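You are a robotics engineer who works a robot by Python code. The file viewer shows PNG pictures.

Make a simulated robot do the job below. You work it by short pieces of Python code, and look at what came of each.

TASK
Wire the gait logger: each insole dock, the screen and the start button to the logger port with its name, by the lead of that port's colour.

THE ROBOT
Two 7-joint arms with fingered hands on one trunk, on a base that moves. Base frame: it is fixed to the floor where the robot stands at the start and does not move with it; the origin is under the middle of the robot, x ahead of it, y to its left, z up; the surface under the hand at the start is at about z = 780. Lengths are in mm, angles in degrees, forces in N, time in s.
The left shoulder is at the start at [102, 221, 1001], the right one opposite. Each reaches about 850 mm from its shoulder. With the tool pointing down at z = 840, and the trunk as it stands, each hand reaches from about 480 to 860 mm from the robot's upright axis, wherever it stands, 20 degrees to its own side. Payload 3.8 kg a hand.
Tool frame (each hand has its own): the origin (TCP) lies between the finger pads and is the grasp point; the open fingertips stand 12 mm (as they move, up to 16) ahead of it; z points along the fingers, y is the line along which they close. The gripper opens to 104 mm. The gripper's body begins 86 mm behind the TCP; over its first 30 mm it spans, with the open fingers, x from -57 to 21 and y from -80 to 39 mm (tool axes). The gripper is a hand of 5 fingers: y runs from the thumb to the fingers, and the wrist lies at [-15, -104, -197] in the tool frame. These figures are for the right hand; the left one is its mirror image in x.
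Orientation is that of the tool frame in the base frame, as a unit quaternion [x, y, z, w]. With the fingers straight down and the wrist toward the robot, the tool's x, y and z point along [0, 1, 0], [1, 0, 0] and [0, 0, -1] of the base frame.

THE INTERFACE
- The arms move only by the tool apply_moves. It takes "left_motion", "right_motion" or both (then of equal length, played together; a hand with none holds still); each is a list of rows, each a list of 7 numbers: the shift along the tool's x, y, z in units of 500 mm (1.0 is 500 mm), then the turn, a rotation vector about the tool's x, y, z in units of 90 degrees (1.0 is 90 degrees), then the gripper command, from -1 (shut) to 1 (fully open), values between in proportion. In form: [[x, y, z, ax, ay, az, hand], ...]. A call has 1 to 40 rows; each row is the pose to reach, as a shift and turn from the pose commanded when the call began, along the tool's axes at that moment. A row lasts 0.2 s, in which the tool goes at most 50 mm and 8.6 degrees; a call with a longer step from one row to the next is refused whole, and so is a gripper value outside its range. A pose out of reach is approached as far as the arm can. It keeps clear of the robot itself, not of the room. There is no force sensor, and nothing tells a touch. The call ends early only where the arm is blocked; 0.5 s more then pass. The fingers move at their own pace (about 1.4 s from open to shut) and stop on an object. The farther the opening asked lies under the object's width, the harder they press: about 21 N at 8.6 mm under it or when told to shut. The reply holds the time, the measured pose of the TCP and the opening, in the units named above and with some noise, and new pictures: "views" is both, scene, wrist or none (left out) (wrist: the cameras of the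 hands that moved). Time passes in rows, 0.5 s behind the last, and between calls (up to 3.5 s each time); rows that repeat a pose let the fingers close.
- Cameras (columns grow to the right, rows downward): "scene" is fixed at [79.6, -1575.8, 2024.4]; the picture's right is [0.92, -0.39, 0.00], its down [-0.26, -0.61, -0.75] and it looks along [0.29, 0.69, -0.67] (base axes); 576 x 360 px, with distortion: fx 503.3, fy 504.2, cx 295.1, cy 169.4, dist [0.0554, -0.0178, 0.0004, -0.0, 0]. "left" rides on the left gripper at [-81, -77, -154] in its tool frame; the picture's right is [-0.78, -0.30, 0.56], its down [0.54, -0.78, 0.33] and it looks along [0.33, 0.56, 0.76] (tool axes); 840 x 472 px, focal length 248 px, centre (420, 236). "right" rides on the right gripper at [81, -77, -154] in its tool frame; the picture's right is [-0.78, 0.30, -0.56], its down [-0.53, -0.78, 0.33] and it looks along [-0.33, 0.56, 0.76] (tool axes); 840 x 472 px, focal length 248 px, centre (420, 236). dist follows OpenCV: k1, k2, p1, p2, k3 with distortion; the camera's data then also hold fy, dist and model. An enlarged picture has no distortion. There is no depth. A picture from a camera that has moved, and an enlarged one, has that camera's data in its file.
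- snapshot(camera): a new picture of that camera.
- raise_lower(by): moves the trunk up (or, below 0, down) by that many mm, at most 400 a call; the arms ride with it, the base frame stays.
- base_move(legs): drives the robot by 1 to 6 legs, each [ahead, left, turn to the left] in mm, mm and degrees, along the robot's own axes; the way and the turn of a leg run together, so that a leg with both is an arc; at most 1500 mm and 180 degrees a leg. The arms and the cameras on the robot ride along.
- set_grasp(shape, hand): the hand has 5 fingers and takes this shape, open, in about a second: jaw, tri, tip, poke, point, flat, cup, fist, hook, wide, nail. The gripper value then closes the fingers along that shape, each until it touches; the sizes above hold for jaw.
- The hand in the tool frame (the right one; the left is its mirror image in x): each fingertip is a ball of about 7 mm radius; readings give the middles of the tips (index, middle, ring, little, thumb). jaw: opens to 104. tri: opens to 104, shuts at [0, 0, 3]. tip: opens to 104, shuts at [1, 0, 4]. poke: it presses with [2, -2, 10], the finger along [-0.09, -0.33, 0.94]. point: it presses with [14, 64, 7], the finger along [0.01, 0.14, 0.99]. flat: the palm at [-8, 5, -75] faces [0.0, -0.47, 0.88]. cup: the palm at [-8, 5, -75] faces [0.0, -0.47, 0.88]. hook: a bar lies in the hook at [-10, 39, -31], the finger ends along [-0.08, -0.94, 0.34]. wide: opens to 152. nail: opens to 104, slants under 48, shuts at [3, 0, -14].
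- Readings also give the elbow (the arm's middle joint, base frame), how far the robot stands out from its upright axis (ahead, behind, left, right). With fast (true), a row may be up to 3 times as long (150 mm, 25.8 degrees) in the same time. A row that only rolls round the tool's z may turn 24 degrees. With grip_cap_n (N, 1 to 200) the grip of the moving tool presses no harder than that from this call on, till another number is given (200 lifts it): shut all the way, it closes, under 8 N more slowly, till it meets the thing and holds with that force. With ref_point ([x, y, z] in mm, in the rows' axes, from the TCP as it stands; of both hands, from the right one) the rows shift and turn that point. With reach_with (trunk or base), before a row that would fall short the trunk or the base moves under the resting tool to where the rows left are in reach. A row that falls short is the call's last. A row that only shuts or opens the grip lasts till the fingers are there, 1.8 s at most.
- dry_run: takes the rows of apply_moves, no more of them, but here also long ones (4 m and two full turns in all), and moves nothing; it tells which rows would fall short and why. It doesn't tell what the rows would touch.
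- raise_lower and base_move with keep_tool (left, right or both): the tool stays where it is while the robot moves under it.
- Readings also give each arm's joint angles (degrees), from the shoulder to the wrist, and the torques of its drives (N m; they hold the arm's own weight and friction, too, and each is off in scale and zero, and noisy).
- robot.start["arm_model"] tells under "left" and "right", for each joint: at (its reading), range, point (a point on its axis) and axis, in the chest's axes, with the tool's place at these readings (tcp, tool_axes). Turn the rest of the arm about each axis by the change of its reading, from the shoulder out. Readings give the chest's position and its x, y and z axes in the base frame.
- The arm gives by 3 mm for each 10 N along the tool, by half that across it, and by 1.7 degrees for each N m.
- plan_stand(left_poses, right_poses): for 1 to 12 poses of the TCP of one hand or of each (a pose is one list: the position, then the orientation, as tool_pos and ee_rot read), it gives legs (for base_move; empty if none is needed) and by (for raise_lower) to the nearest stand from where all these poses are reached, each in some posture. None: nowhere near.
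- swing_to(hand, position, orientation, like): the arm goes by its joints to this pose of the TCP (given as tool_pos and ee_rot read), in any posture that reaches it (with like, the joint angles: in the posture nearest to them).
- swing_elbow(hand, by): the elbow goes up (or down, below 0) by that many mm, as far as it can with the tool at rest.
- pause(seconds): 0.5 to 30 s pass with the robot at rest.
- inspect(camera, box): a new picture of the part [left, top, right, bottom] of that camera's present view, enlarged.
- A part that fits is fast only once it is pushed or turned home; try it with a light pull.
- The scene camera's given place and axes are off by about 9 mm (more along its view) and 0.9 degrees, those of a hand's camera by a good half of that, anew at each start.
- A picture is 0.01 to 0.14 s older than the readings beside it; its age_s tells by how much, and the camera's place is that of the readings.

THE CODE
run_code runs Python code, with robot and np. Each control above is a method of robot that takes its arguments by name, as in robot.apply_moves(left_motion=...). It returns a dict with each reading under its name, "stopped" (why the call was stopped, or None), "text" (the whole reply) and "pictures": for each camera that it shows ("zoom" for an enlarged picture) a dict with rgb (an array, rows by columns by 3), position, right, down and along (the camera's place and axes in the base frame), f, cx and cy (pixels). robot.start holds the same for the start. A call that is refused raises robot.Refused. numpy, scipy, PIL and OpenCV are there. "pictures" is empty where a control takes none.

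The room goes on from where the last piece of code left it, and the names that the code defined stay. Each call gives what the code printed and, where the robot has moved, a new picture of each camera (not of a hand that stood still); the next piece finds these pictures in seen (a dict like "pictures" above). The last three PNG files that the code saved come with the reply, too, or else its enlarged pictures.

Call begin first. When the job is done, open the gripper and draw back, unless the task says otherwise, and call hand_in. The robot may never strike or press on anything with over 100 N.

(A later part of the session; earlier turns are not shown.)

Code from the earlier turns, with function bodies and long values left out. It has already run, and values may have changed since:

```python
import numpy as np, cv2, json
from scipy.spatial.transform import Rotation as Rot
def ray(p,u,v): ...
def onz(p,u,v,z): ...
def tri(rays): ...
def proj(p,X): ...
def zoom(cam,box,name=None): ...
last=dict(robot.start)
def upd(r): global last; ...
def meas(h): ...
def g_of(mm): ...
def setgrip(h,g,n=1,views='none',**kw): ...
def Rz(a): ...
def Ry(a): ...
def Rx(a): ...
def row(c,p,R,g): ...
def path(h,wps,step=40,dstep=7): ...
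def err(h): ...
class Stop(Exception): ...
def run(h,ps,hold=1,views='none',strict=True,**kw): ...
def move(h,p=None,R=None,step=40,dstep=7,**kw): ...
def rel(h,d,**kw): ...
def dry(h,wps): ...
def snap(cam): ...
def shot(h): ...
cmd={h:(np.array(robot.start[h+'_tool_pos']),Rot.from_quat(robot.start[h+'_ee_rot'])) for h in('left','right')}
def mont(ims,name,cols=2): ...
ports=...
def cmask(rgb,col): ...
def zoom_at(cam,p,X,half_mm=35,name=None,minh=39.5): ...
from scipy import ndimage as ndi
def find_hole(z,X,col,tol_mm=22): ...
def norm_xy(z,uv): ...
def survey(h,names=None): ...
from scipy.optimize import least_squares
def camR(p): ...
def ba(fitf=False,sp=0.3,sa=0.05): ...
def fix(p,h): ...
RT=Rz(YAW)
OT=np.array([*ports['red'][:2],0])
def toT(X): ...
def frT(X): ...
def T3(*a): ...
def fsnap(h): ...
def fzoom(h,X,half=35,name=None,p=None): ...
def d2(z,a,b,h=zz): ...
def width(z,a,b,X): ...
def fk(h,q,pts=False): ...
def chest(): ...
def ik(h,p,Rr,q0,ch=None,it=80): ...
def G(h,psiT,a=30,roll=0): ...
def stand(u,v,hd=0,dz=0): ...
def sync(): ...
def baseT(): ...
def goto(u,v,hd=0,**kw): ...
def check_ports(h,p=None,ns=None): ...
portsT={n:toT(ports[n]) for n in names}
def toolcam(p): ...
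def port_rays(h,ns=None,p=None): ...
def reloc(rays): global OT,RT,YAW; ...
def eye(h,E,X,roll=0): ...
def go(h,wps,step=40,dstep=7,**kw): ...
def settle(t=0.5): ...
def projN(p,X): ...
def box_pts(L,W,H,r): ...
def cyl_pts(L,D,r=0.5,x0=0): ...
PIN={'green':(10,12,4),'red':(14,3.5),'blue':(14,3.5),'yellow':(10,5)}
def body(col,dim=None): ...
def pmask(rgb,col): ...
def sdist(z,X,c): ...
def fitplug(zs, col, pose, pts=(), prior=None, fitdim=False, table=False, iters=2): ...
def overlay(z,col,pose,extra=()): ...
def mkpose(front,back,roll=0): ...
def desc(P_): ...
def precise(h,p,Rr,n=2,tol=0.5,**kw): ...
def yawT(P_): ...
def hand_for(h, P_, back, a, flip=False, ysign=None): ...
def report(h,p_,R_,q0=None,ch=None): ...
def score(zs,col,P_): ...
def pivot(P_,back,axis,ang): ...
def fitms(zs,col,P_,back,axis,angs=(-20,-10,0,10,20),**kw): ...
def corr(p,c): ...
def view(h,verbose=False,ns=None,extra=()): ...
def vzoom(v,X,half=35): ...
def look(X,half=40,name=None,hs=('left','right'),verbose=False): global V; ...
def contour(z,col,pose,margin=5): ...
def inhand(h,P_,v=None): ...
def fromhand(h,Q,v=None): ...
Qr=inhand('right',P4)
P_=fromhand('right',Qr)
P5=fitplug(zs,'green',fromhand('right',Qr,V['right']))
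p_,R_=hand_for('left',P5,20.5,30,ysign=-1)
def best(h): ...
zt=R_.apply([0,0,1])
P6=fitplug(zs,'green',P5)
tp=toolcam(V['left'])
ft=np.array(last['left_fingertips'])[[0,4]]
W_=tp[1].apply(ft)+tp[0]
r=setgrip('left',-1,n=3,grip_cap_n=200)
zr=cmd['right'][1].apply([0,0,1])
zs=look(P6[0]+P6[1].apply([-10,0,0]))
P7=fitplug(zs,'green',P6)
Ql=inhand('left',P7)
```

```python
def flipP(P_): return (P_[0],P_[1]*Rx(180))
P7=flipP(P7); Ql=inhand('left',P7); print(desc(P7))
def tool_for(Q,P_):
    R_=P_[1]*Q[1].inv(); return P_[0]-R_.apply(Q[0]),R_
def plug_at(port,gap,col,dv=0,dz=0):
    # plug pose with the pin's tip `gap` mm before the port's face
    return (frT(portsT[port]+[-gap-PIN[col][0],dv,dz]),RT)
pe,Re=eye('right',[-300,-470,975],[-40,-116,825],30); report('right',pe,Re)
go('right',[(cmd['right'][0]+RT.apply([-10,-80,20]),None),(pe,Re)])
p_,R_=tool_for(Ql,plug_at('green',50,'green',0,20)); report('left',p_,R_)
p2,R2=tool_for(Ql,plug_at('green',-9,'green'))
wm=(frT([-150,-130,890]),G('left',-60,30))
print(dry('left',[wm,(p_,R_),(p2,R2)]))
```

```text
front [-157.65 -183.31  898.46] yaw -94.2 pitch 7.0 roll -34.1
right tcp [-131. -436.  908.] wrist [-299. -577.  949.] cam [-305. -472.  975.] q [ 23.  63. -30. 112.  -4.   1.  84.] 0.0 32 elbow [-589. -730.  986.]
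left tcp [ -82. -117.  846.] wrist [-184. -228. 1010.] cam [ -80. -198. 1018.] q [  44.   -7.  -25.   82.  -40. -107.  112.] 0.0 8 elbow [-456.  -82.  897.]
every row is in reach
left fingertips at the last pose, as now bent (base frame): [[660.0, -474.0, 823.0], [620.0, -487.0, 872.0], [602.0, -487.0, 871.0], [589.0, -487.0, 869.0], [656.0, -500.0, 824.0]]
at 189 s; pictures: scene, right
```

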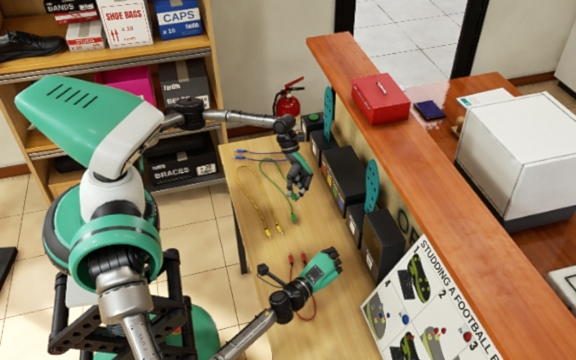

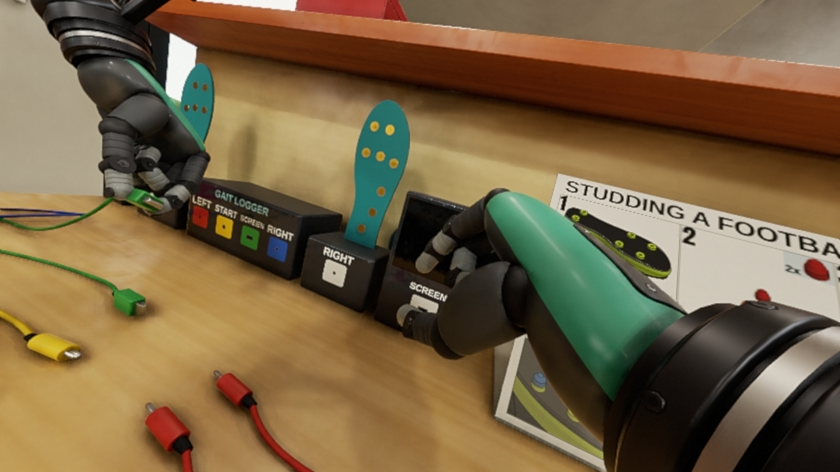

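```python
go('left',[wm,(p_,R_)],step=20,dstep=5); settle()
print(last['left_joint angles'],toT(last['left_elbow']))
def measure(h,col,Q,name='a.png',half=30,hs=('left','right'),prior=True,extra=()):
    P_=fromhand(h,Q)
    zs=look(P_[0]+P_[1].apply([-6,0,0]),half,hs=hs)
    P0=fromhand(h,Q,V[h])
    pr=(lambda X: np.r_[(X[0]-P0[0])/2.0,(X[1]*P0[1].inv()).as_rotvec(degrees=True)/4]) if prior else None
    Pn=fitplug(zs,col,P0,prior=pr); Qn=inhand(h,Pn)
    print('plug',desc(Pn),'score',round(score(zs,col,Pn),2),'tip',toT(Pn[0]+Pn[1].apply([PIN[col][0],0,0])),'nports',[V[k]['nports'] for k in hs])
    print('  change in hand',Qn[0]-Q[0],(Qn[1]*Q[1].inv()).as_rotvec(degrees=True),'opening',last[h+'_opening'])
    if name: mont([overlay(z,col,Pn,extra) for z in zs],name)
    return Pn,Qn,zs
P_,Ql,zs=measure('left','green',Ql)
```

```text
[73.5, 19.4, -73.2, 81.8, 21.0, -113.1, 149.6] [-379.3    36.28 1004.38]
plug front [ -62.54 -120.21  841.48] yaw -5.4 pitch -2.3 roll 2.3 score 0.75 tip [ -53.59 -121.06  841.12] nports [5, 4]
  change in hand [ 1.72 -1.7   1.29] [0.28 2.13 6.28] opening 12.7
at 195 s; pictures: scene, left, a.png
```

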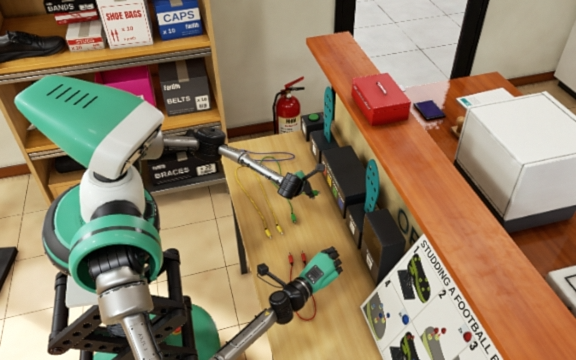

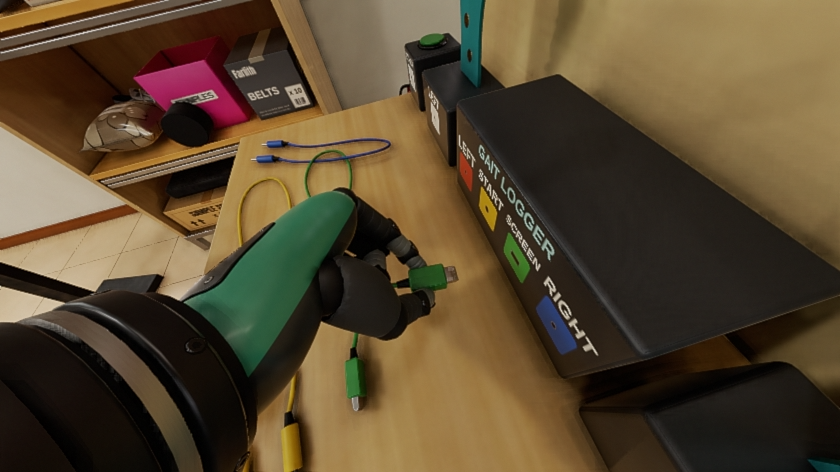

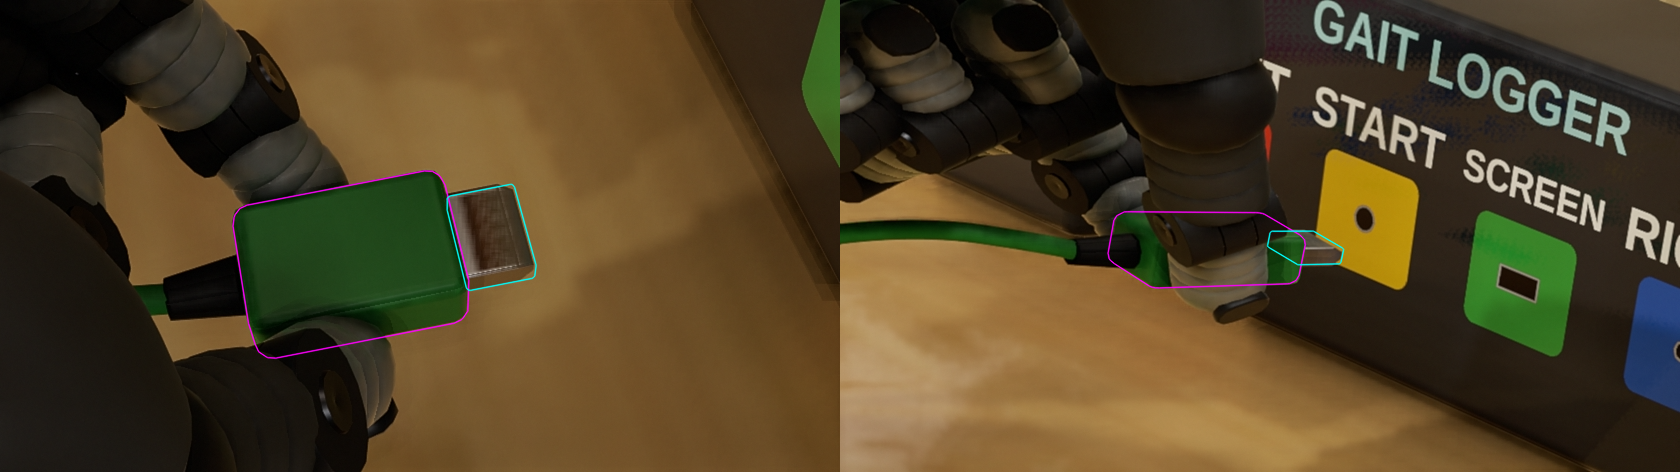

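```python
goto(-705,-390,keep_tool='both'); settle()
print(last['left_joint angles'],toT(last['left_elbow']))
reloc(port_rays('left')+port_rays('right')); ZT=779.8+OT[2]
P_,Ql,zs=measure('left','green',Ql,name=None)
def servo(h,Q,Pt,step=8,dstep=3):
    cmd[h]=toolcam(V[h]); p_,R_=tool_for(Q,Pt); go(h,[(p_,R_)],step=step,dstep=dstep); settle()
servo('left',Ql,plug_at('green',12,'green'))
print(last['left_joint angles'])
P_,Ql,zs=measure('left','green',Ql,extra=[ports['green']]); print(portsT['green'])
```

```text
base None (array([-702.32, -388.87]), np.float64(-0.3863623823486968))
[70.5, 39.5, -69.2, 91.5, 22.7, -104.6, 143.0] [-425.4    -3.78 1012.38]
reloc [ 0.97  0.43 -0.45  0.04] 8 res [0.79 0.6  0.47 0.9  0.91 0.84 0.82 0.83]
plug front [ -61.54 -116.81  842.43] yaw -0.9 pitch -1.8 roll 0.6 score 0.86 tip [ -52.54 -116.95  842.14] nports [5, 3]
  change in hand [-1.07  1.5   0.08] [-0.62 -0.18 -4.86] opening 12.7
[70.9, 34.0, -69.3, 79.9, 20.0, -98.0, 142.5]
plug front [ -22.45 -114.42  825.37] yaw 3.7 pitch 0.8 roll -0.5 score 0.83 tip [ -13.47 -113.84  825.49] nports [2, 3]
  change in hand [-0.84  1.38  0.21] [-1.48 -0.68 -3.51] opening 12.7
[  -0.11 -115.65  824.7 ]
at 201 s; pictures: scene, left, a.png
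```

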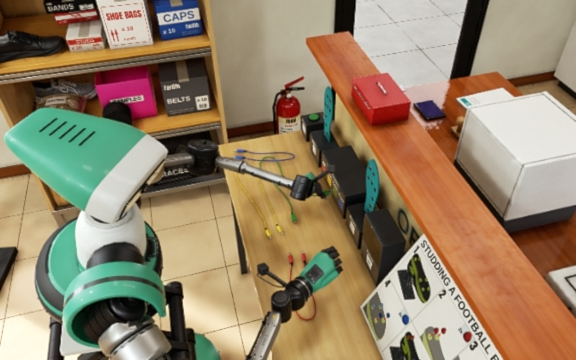

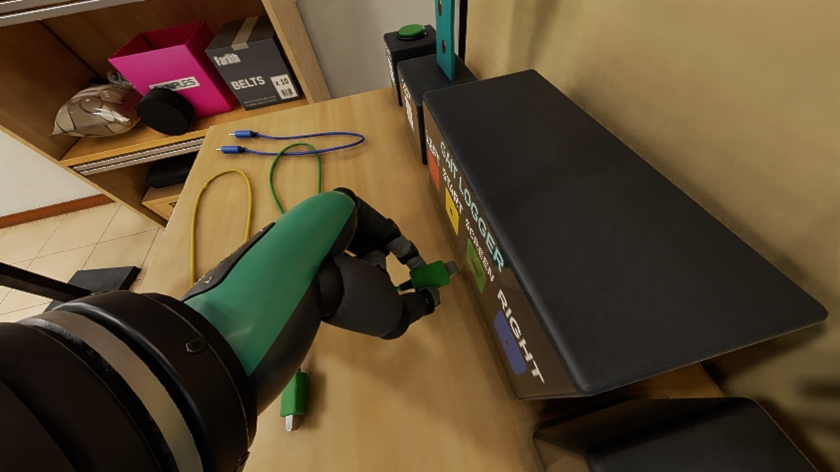

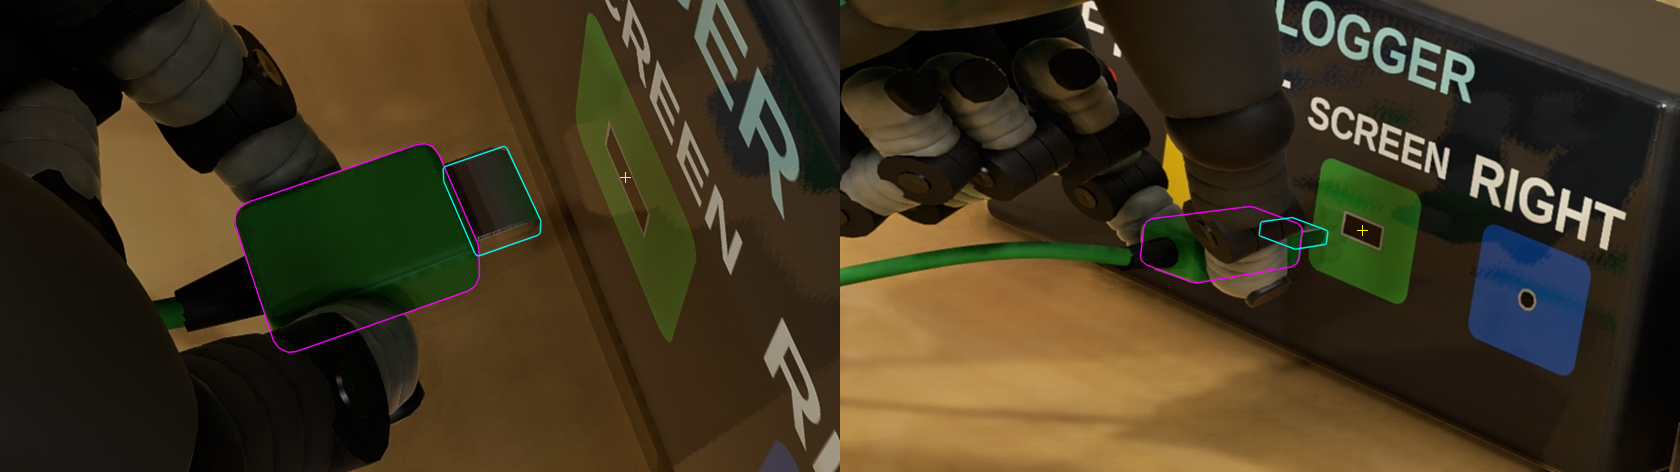

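```python
servo('left',Ql,plug_at('green',7,'green'),step=3,dstep=1.5)
P_,Ql,zs=measure('left','green',Ql,extra=[ports['green']],name=None)
servo('left',Ql,plug_at('green',4,'green'),step=2,dstep=1)
P_,Ql,zs=measure('left','green',Ql,extra=[ports['green']],half=25)
```

```text
plug front [ -15.16 -116.15  824.62] yaw 0.8 pitch -0.1 roll -0.2 score 0.78 tip [  -6.16 -116.03  824.61] nports [1, 3]
  change in hand [-0.27 -0.79 -0.91] [-0.28 -0.19 -0.53] opening 12.2
plug front [ -12.76 -114.9   824.32] yaw -0.2 pitch 0.1 roll 0.2 score 0.78 tip [  -3.76 -114.93  824.33] nports [1, 3]
  change in hand [0.16 0.16 0.32] [0.05 0.03 0.06] opening 12.2
at 203 s; pictures: scene, left, a.png
```

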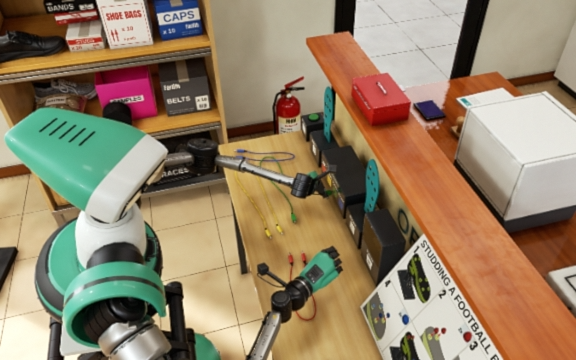

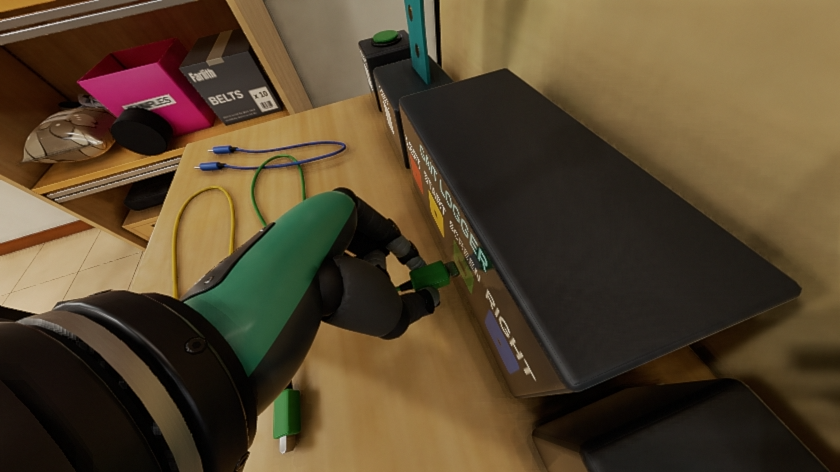

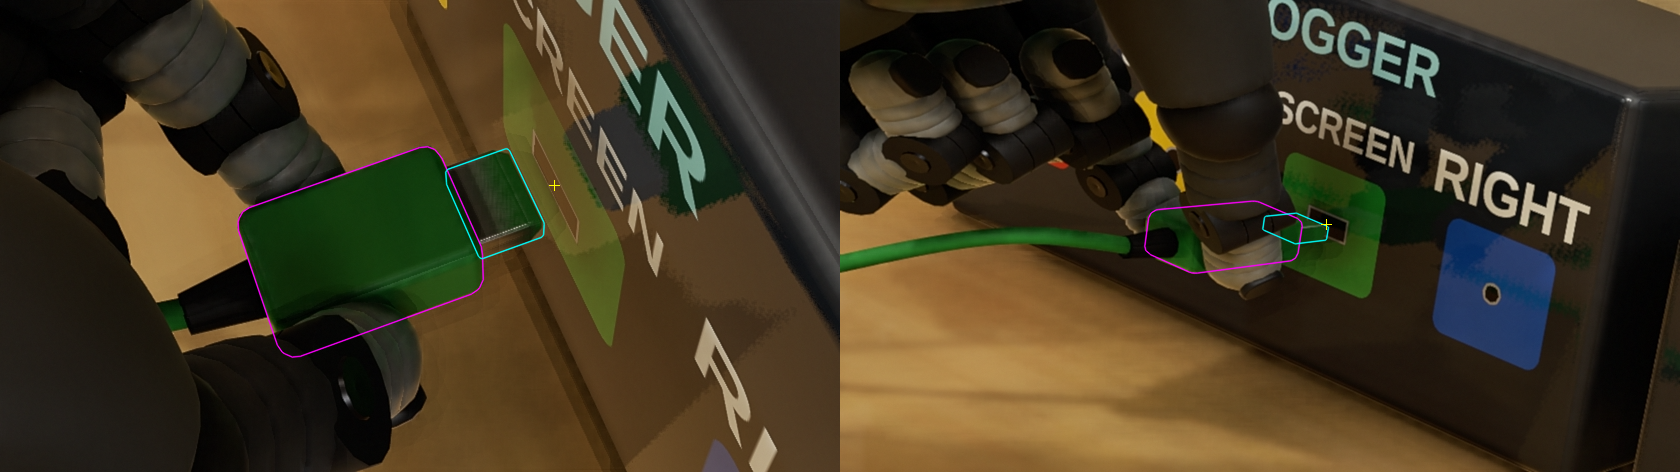

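```python
servo('left',Ql,plug_at('green',1.5,'green'),step=2,dstep=1)
nT=RT.apply([1,0,0])
rel('left',nT*5.5,step=1.5); settle()
P_,Qn,zs=measure('left','green',Ql,extra=[ports['green']],half=25); print(err('left'))
```

```text
plug front [  -7.85 -116.31  824.6 ] yaw -1.9 pitch -1.5 roll 4.3 score 0.78 tip [   1.14 -116.62  824.36] nports [1, 2]
  change in hand [ 2.29 -0.82 -0.04] [-2.62  1.56  3.85] opening 13.3
(array([-0.21, -1.42,  2.88]), array([ 0.24,  0.  , -0.01]))
at 206 s; pictures: scene, left, a.png
```

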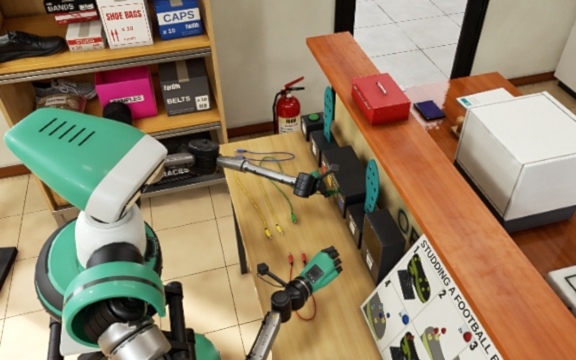

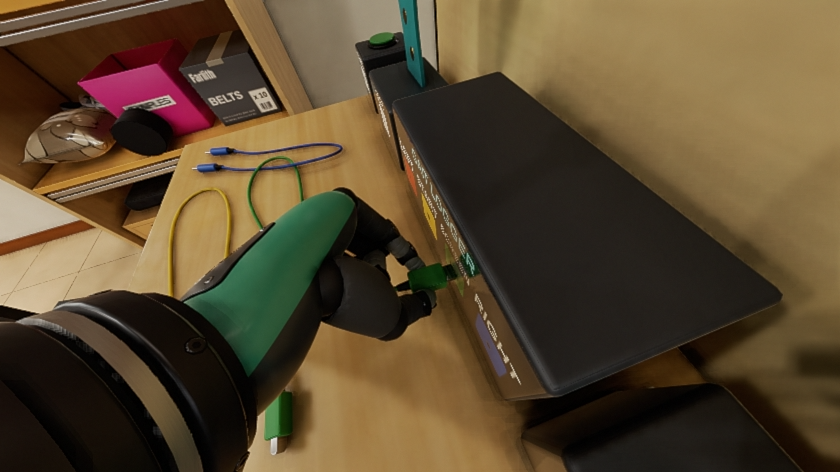

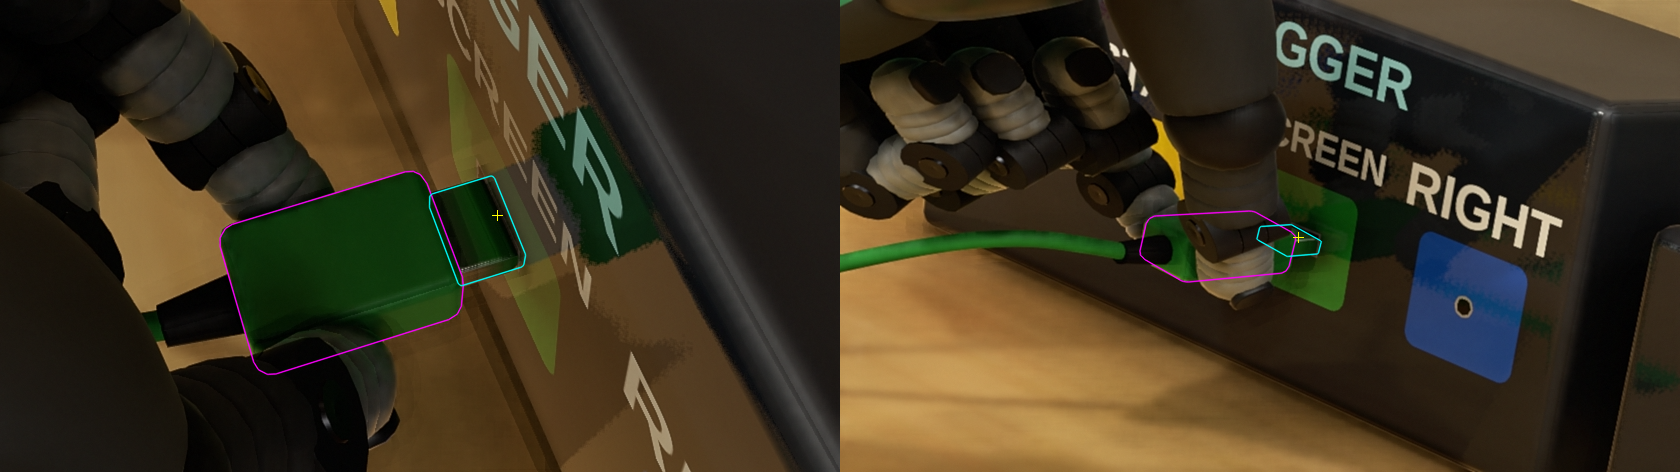

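```python
vT=RT.apply([0,1,0])
rel('left',vT*1.0,step=1); settle()
P_,Qn,zs=measure('left','green',Qn,extra=[ports['green']],half=25,name=None); ims=[overlay(z,'green',P_,[ports['green']]) for z in zs]
rel('left',nT*2.5,step=1); settle()
P_,Qn,zs=measure('left','green',Qn,extra=[ports['green']],half=25,name=None); ims+=[z['rgb'] for z in zs]; print(err('left'))
mont(ims,'a.png')
```

```text
plug front [  -7.75 -116.69  825.01] yaw -3.7 pitch -0.1 roll 4.0 score 0.82 tip [   1.23 -117.28  825.  ] nports [1, 2]
  change in hand [ 0.13 -0.32  0.07] [ 1.18 -1.49  1.46] opening 13.3
plug front [  -7.45 -116.52  825.5 ] yaw -6.9 pitch 2.3 roll 4.2 score 0.82 tip [   1.47 -117.6   825.86] nports [1, 2]
  change in hand [ 0.2  -0.93 -0.71] [ 1.48 -2.55  2.54] opening 12.7
(array([-1.72,  0.12,  0.68]), array([ 0.24,  0.  , -0.01]))
at 209 s; pictures: scene, a.png
```

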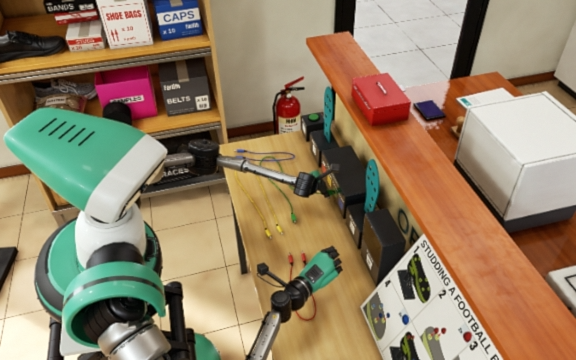

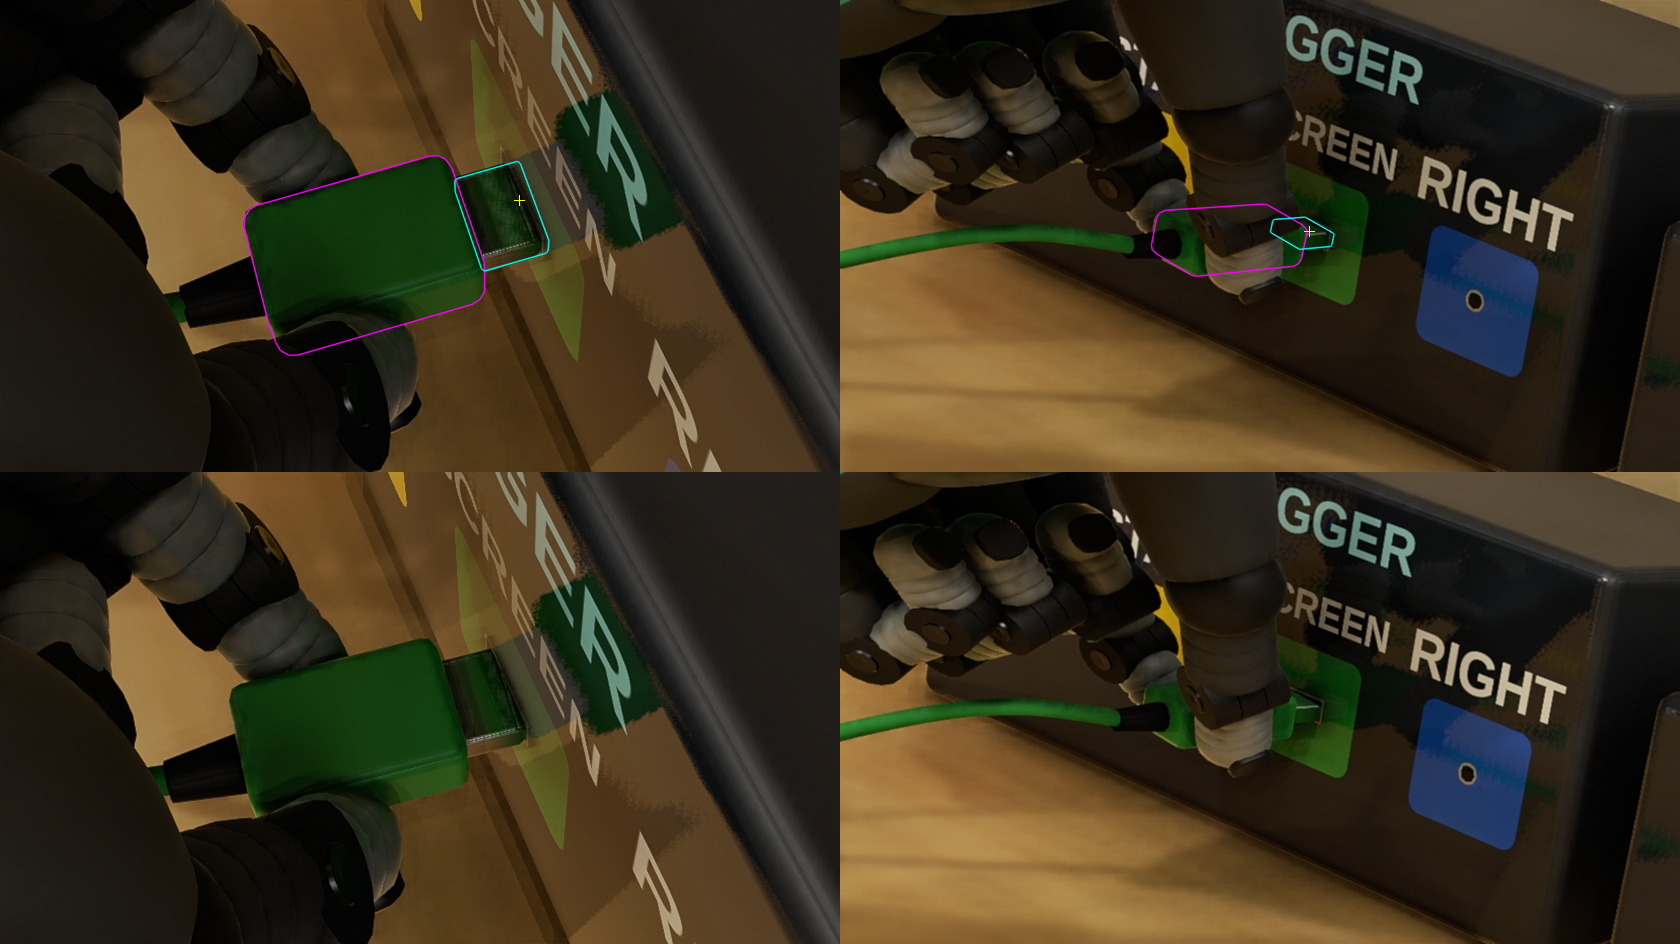

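```python
rel('left',-nT*11,step=2); settle()
P_,Ql,zs=measure('left','green',Qn,extra=[ports['green']],half=25,name=None)
P_,Ql,zs=measure('left','green',Ql,extra=[ports['green']],half=25,name=None)
ims=[overlay(z,'green',P_,[ports['green']]) for z in zs]
z=vzoom(V['right'],ports['green'],5); print(z['f']); ims.append(z['rgb'])
z=vzoom(V['left'],ports['green'],5); ims.append(z['rgb'])
mont(ims,'a.png'); print(V['left']['c'],V['right']['c'])
```

```text
plug front [ -12.72 -116.11  825.53] yaw -1.7 pitch 0.5 roll 2.4 score 0.83 tip [  -3.72 -116.38  825.6 ] nports [1, 3]
  change in hand [-2.34  1.22  0.86] [-1.11  2.22 -5.33] opening 13.3
plug front [ -12.7  -116.01  825.41] yaw -1.7 pitch 0.3 roll 2.2 score 0.82 tip [  -3.71 -116.28  825.46] nports [1, 3]
  change in hand [0.05 0.09 0.11] [ 0.18  0.15 -0.16] opening 13.3
1478.8
[-0.22 -0.43 -0.39 -0.06  0.03  0.  ] [-0.04  0.91  0.13 -0.08  0.   -0.01]
at 211 s; pictures: scene, left, a.png
```

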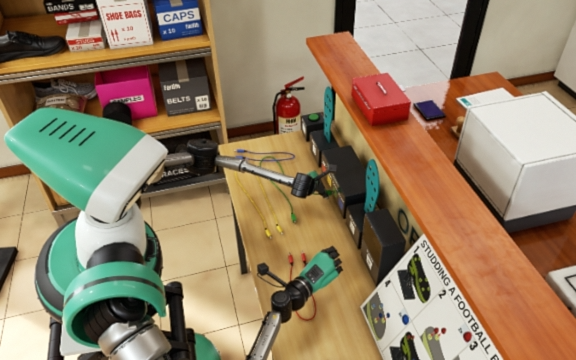

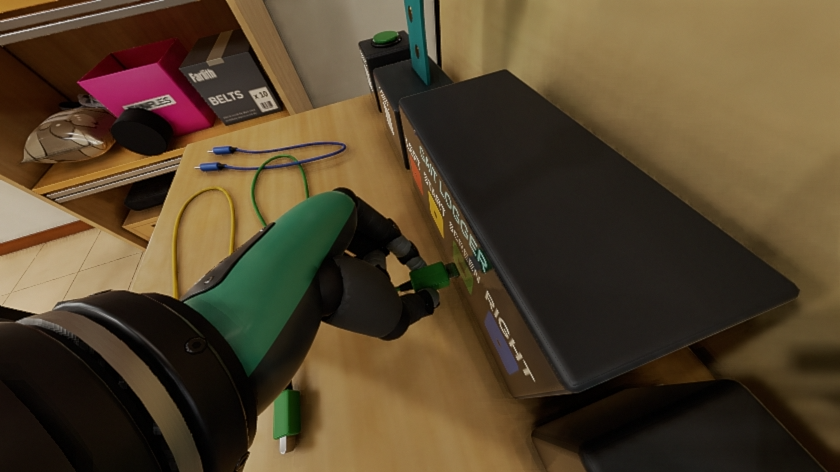

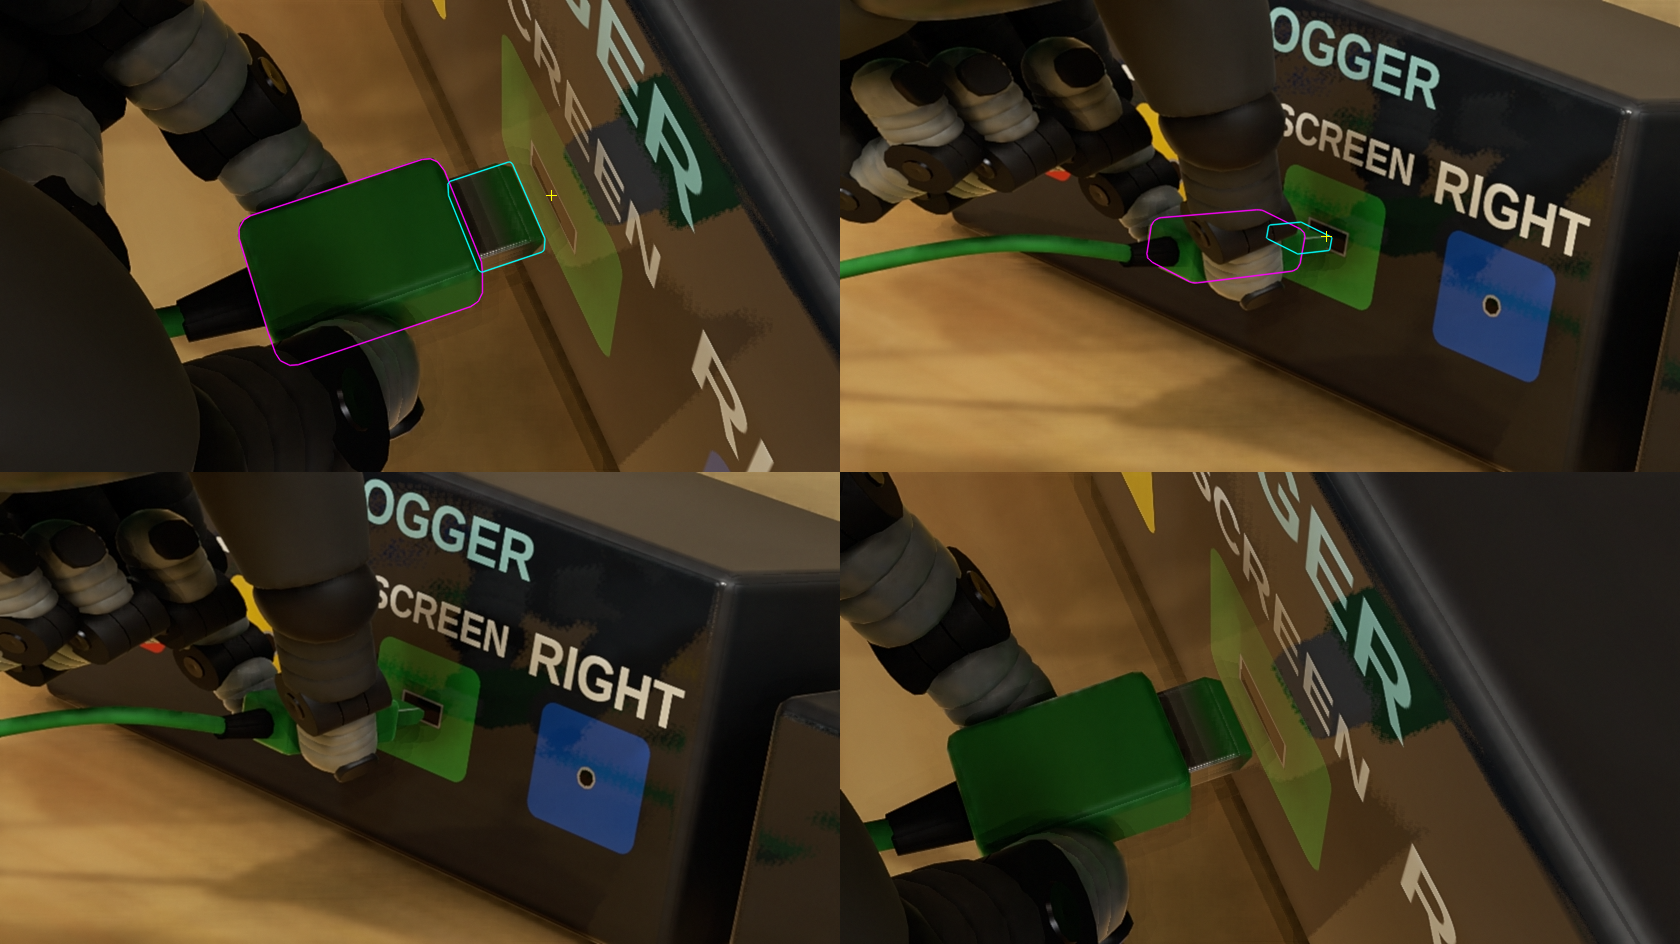

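```python
def rectify(z,port,half=25,res=10):
    a=(np.arange(2*half*res)+0.5)/res-half
    vv,zz_=np.meshgrid(-a,-a); X=frT(portsT[port]+np.c_[np.zeros(vv.size),vv.ravel(),zz_.ravel()])
    uv=projN(z,X)-0.5
    return cv2.remap(z['rgb'],uv[:,0].reshape(vv.shape).astype(np.float32),uv[:,1].reshape(vv.shape).astype(np.float32),cv2.INTER_CUBIC)
ims=[]
for n in('green','blue','rdock','screen'):
    z=vzoom(V['right'],ports[n],30); im=rectify(z,n); ims.append(im)
    m=ndi.binary_opening(cmask(im,n),iterations=2); lab,k=ndi.label(m)
    if k:
        mm=ndi.binary_fill_holes(lab==np.argmax(np.bincount(lab.ravel())[1:])+1); ys,xs=np.where(mm); print(n,(np.array([xs.min(),xs.max()+1,ys.min(),ys.max()+1])-250)/10,mm.sum()/100)
z=vzoom(V['left'],ports['green'],30); ims.append(rectify(z,'green'))
mont(ims,'a.png',3)
```

```text
green [-17.4  19.  -16.2  16.1] 1049.5
blue [-17.7  18.8 -16.5  15.9] 1151.4
rdock [-17.6  18.8 -16.4  15.9] 451.19
screen [-17.7  18.8 -16.7   0.5] 520.13
at 211 s; pictures: a.png
```

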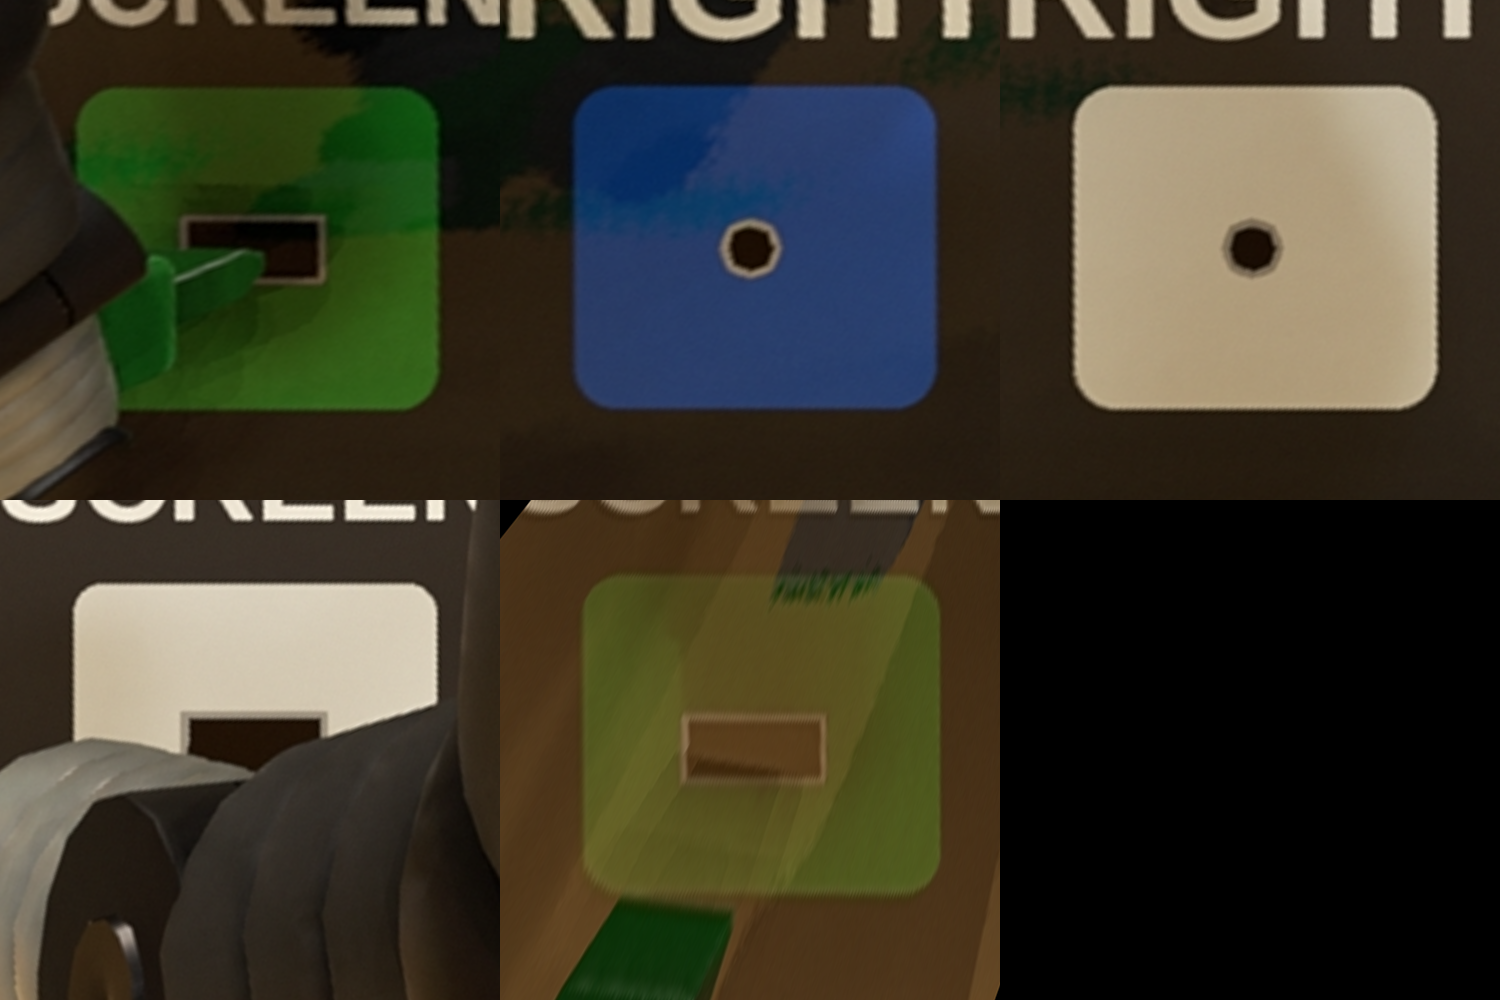

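```python
def rrect(w,h,r,n=14):
    P=[];N=[]
    for t in np.linspace(-1,1,n):
        for s_ in(-1,1):
            P+=[(t*(w/2-r),s_*h/2),(s_*w/2,t*(h/2-r))]; N+=[(0,s_),(s_,0)]
    return np.array(P),np.array(N,float)
PP,PN=rrect(36.2,32.2,4.5)
def patch_ray(v,port,dbg=False):
    z=vzoom(v,ports[port],30)
    if z is None: return None
    X=frT(portsT[port]+np.c_[np.full(len(PP),0.35),PP]); uv=projN(z,X)
    tg=projN(z,X+RT.apply(np.c_[np.zeros(len(PP)),-PN[:,1],PN[:,0]])*0.5)-uv; nn=np.c_[tg[:,1],-tg[:,0]]; nn/=np.linalg.norm(nn,axis=1)[:,None]
    c0=uv.mean(0); nn*=np.sign(((uv-c0)*nn).sum(1))[:,None]
    lab=cv2.GaussianBlur(cv2.cvtColor(z['rgb'],cv2.COLOR_RGB2LAB).astype(np.float32),(0,0),0.8)
    dirn={'green':[.5,-1,.6],'red':[.3,1,.4],'yellow':[1,0,1],'blue':[.3,.2,-1]}.get(port,[1,0,0]); sig=lab@np.array(dirn,np.float32)
    s=z['f']/((ports[port]-z['position'])@z['along']); Rg=int(2.5*s)
    def resp(sh):
        a=uv+sh-0.5
        return ndi.map_coordinates(sig,(a-nn*1.2).T[::-1],order=1,mode='nearest')-ndi.map_coordinates(sig,(a+nn*1.2).T[::-1],order=1,mode='nearest')
    f=lambda sh: np.sqrt(np.clip(resp(np.array(sh)),0,60)).sum()
    gs=[(x,y) for x in range(-Rg,Rg+1) for y in range(-Rg,Rg+1)]; b=np.array(max(gs,key=f),float)
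    gs=[b+(x,y) for x in np.arange(-1,1.1,.25) for y in np.arange(-1,1.1,.25)]; b=max(gs,key=f)
    q=(resp(b)>6).mean()
    if dbg: print(port,b/s,q)
    if q<0.45: return None
    u0=proj(z,ports[port])+b; o,d=ray(z,*u0); c=v['c']
    return (port,o-c[:3],Rot.from_rotvec(-c[3:],degrees=True).apply(d))
FOCUS=[]
_view=view
def view(h,verbose=False,ns=None):
    p=fsnap(h); rays=port_rays(h,ns,p)
    def solve(rays):
        c=np.zeros(6)
        if rays:
            def f(c,full=False):
                Rc=Rot.from_rotvec(c[3:],degrees=True); out=[]
                for n,o,d in rays:
                    o=o+c[:3]; d=Rc.apply(d); X=ports[n]; out.append(o+d*((X-o)@d)-X)
                if full: return np.linalg.norm(out,axis=1)
                w=np.repeat([0.05 if r[0] in FOCUS else 0.15 for r in rays],3)
                return np.r_[np.concatenate(out)/w,c[:3]/0.7,c[3:]/0.12]
            c=least_squares(f,c,loss='soft_l1',f_scale=2).x
            if verbose: print(h,[r[0] for r in rays],c,f(c,True))
        q=corr(p,c); q['c']=c; q['nports']=len(rays); return q
    q=solve(rays)
    for n in FOCUS:
        r=patch_ray(q,n,verbose)
        if r is not None: rays=[x for x in rays if x[0]!=n]+[r]; q=solve(rays)
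    return q
def torq(h): return np.array(last[h+'_joint torques'])
def force(h,t0):
    x,Rm,J=fk(h,last[h+'_joint angles']); cp,cR=chest()
    Jv=np.array([cR@np.cross(a,x-o) for o,a in J])/1000; w=1/np.array([.7,.7,.5,.5,.1,.15,.1])
    F=np.linalg.lstsq(np.r_[Jv*w[:,None],np.eye(3)/20],np.r_[(torq(h)-t0)*w,0,0,0],rcond=None)[0]
    return RT.inv().apply(F).round(1)
FOCUS=['green']
zs=look(ports['green'],verbose=True)
def tipT(P_,col): return toT(P_[0]+P_[1].apply([PIN[col][0],0,0]))
def align(h,col,port,Q,gap,n=5,tol=0.25,dv=0,dz=0,yaw=0,pitch=0):
    for i in range(n):
        P_,Q,zs=measure(h,col,Q,name=None,half=25)
        Pt=plug_at(port,gap,col,dv,dz)
        if col!='green':
            a=P_[1].apply([1,0,0]); Rr,_=Rot.align_vectors([RT.apply([1,0,0])],[a]); Pt=(Pt[0],Rr*P_[1])
        e=tipT(P_,col)-tipT(Pt,col); ea=np.degrees((P_[1]*Pt[1].inv()).magnitude())
        if np.abs(e[1:]).max()<tol and abs(e[0])<1.0 and ea<1.5: break
        if i==n-1: break
        if ea<1.0: Pt=(P_[0]-RT.apply(e),P_[1])
        servo(h,Q,Pt,step=3,dstep=1.5)
    print('aligned',e,ea); return P_,Q,zs
P_,Ql,zs=align('left','green','green',Ql,1.5,n=6)
t0=torq('left')
mont([overlay(z,'green',P_,[ports['green']]) for z in zs],'a.png')
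```

```text
left ['yellow'] [-0.21 -0.42 -0.39 -0.06  0.03  0.  ] [0.03]
green [0.2  0.39] 1.0
left ['yellow', 'green'] [ 0.04  0.35 -1.07 -0.07  0.03 -0.  ] [0.19 0.02]
right ['start', 'green', 'blue'] [ 0.07  0.78  0.3  -0.1  -0.03  0.01] [0.09 0.04 0.34]
green [ 0.41 -0.07] 0.8392857142857143
right ['start', 'blue', 'green'] [-0.25  1.17  0.25 -0.08 -0.   -0.02] [0.1  0.22 0.04]
plug front [ -12.66 -115.44  825.1 ] yaw -1.2 pitch -0.4 roll 2.7 score 0.79 tip [  -3.66 -115.62  825.03] nports [2, 3]
  change in hand [-0.08 -0.15 -0.33] [-0.71  0.76 -0.16] opening 13.3
plug front [ -11.78 -115.69  824.75] yaw -0.2 pitch -0.2 roll 0.1 score 0.81 tip [  -2.78 -115.72  824.72] nports [2, 3]
  change in hand [-0.05 -0.2  -0.23] [0.12 0.24 0.49] opening 13.3
plug front [  -9.87 -115.92  825.7 ] yaw 0.0 pitch 0.5 roll 0.2 score 0.79 tip [  -0.87 -115.91  825.77] nports [2, 3]
  change in hand [-0.03  0.16  0.02] [-0.15 -0.7  -0.17] opening 13.3
plug front [ -10.71 -115.71  824.28] yaw 0.0 pitch 0.7 roll 0.1 score 0.82 tip [  -1.71 -115.71  824.4 ] nports [2, 3]
  change in hand [0.01 0.04 0.04] [ 0.07 -0.28 -0.02] opening 13.3
plug front [ -11.34 -115.49  825.03] yaw 0.0 pitch 1.0 roll 0.3 score 0.81 tip [  -2.34 -115.49  825.18] nports [2, 3]
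  change in hand [0.04 0.05 0.08] [-0.09 -0.26  0.07] opening 13.3
plug front [ -11.92 -116.87  823.57] yaw -5.1 pitch -2.5 roll 3.0 score 0.8 tip [  -2.97 -117.67  823.18] nports [2, 3]
  change in hand [ 1.63 -1.66  0.44] [-0.25  2.84  5.98] opening 13.2
aligned [-1.36 -2.02 -1.52] 6.432721871711346
at 217 s; pictures: scene, left, a.png
```

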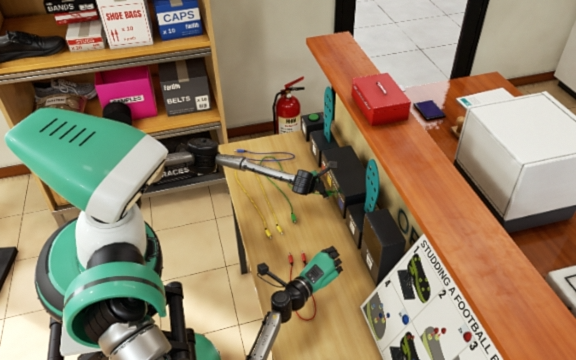

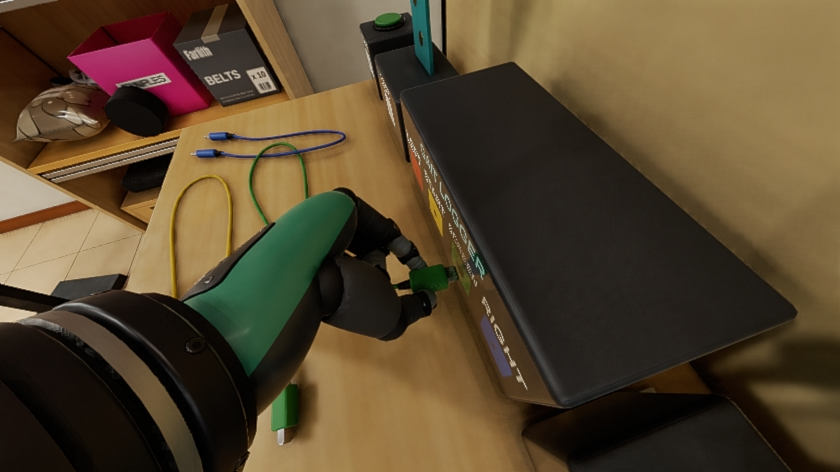

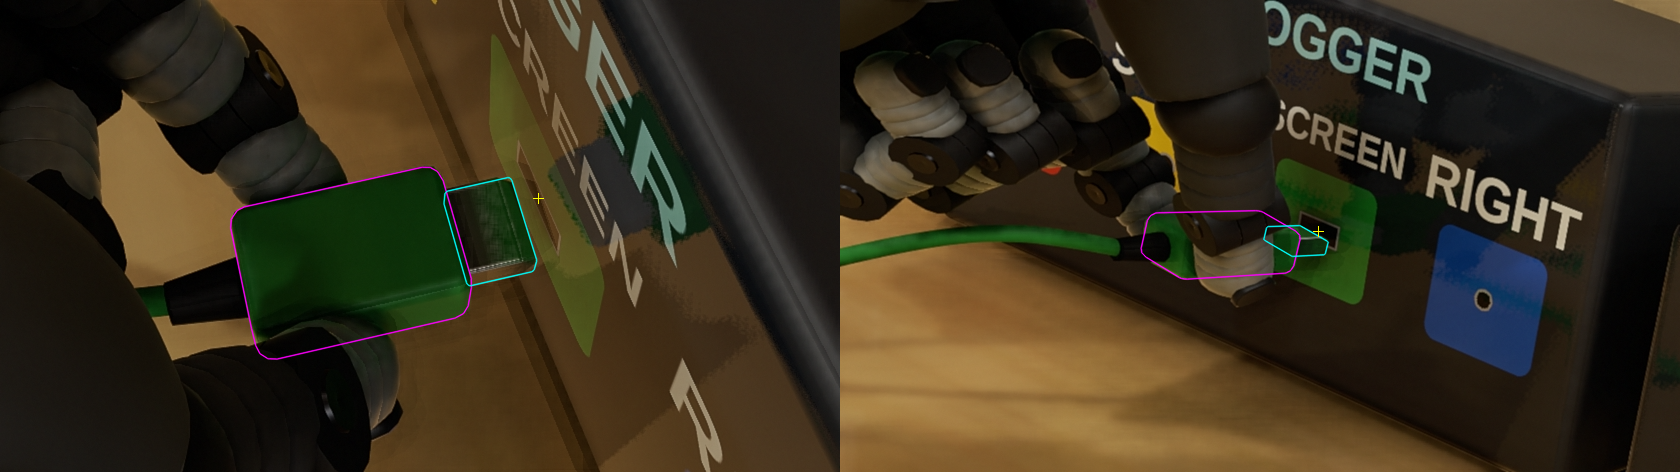

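```python
def quick(h,col,Q):
    v=fsnap(h); v['c']=np.zeros(6); P0=fromhand(h,Q,v); z=vzoom(v,P0[0]+P0[1].apply([-10,0,0]),25)
    pr=lambda X: np.r_[(X[0]-P0[0])/1.0,(X[1]*P0[1].inv()).as_rotvec(degrees=True)/4]
    Pn=fitplug([z],col,P0,prior=pr,iters=1); Qn=inhand(h,Pn,v)
    ft=np.array(last[h+'_fingertips'])
    print(round(last['clock'],1),Qn[0]-Q[0],(Qn[1]*Q[1].inv()).as_rotvec(degrees=True),last[h+'_opening'],ft[0],ft[4])
quick('left','green',Ql)
for i in range(3): settle(); quick('left','green',Ql)
rel('left',-nT*5,step=2); quick('left','green',Ql)
for i in range(3): setgrip('left',-1,n=1); quick('left','green',Ql)
print('cap 12')
for i in range(3): setgrip('left',-1,n=2,grip_cap_n=12); quick('left','green',Ql)
```

```text
216.4 [-0.11  0.06  0.15] [ 1.06 -2.27  0.3 ] 13.2 [-1.2 11.5  4.1] [  0.1 -14.3   2.6]
217.1 [-0.09  0.02  0.33] [ 1.09 -1.91  0.6 ] 13.2 [-1.2 11.5  4.1] [  0.1 -14.3   2.6]
217.6 [-0.22 -0.08  0.09] [ 0.71 -1.96  0.68] 13.2 [-1.2 11.5  4.1] [  0.1 -14.3   2.6]
218.1 [-1.09  2.75  0.14] [-2.11 -2.61 -7.7 ] 13.3 [-1.  12.2  3.4] [ -2.1 -14.4   2.8]
219.1 [-1.09  2.65  0.05] [-0.75 -2.04 -8.41] 13.3 [-1.  12.2  3.4] [ -2.1 -14.4   2.8]
219.4 [-1.04  2.61  0.05] [ 0.05 -2.09 -8.75] 13.3 [-1.  12.2  3.4] [ -2.1 -14.4   2.8]
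219.9 [-0.93  2.49  0.05] [-0.13 -2.09 -8.17] 13.3 [-1.  12.2  3.4] [ -2.1 -14.4   2.8]
220.2 [-0.4   2.    0.05] [-0.64 -2.04 -6.23] 13.2 [-1.1 13.4  3.3] [ -0.8 -13.9   2.8]
cap 12
221.1 [0.29 1.14 0.47] [-0.49 -1.56 -2.78] 13.1 [-1.4 13.   3.8] [  0.1 -14.6   2.8]
221.6 [0.13 1.28 0.45] [ 0.15 -2.2  -2.16] 13.2 [-1.4 13.   3.8] [  0.1 -14.6   2.8]
222.1 [0.18 0.91 0.6 ] [ 1.59 -1.48 -3.45] 13.0 [-1.4 13.   3.8] [  0.1 -14.6   2.8]
at 222 s; pictures: scene, left, 1099_zoom.png, 1102_zoom.png, 1105_zoom.png
```

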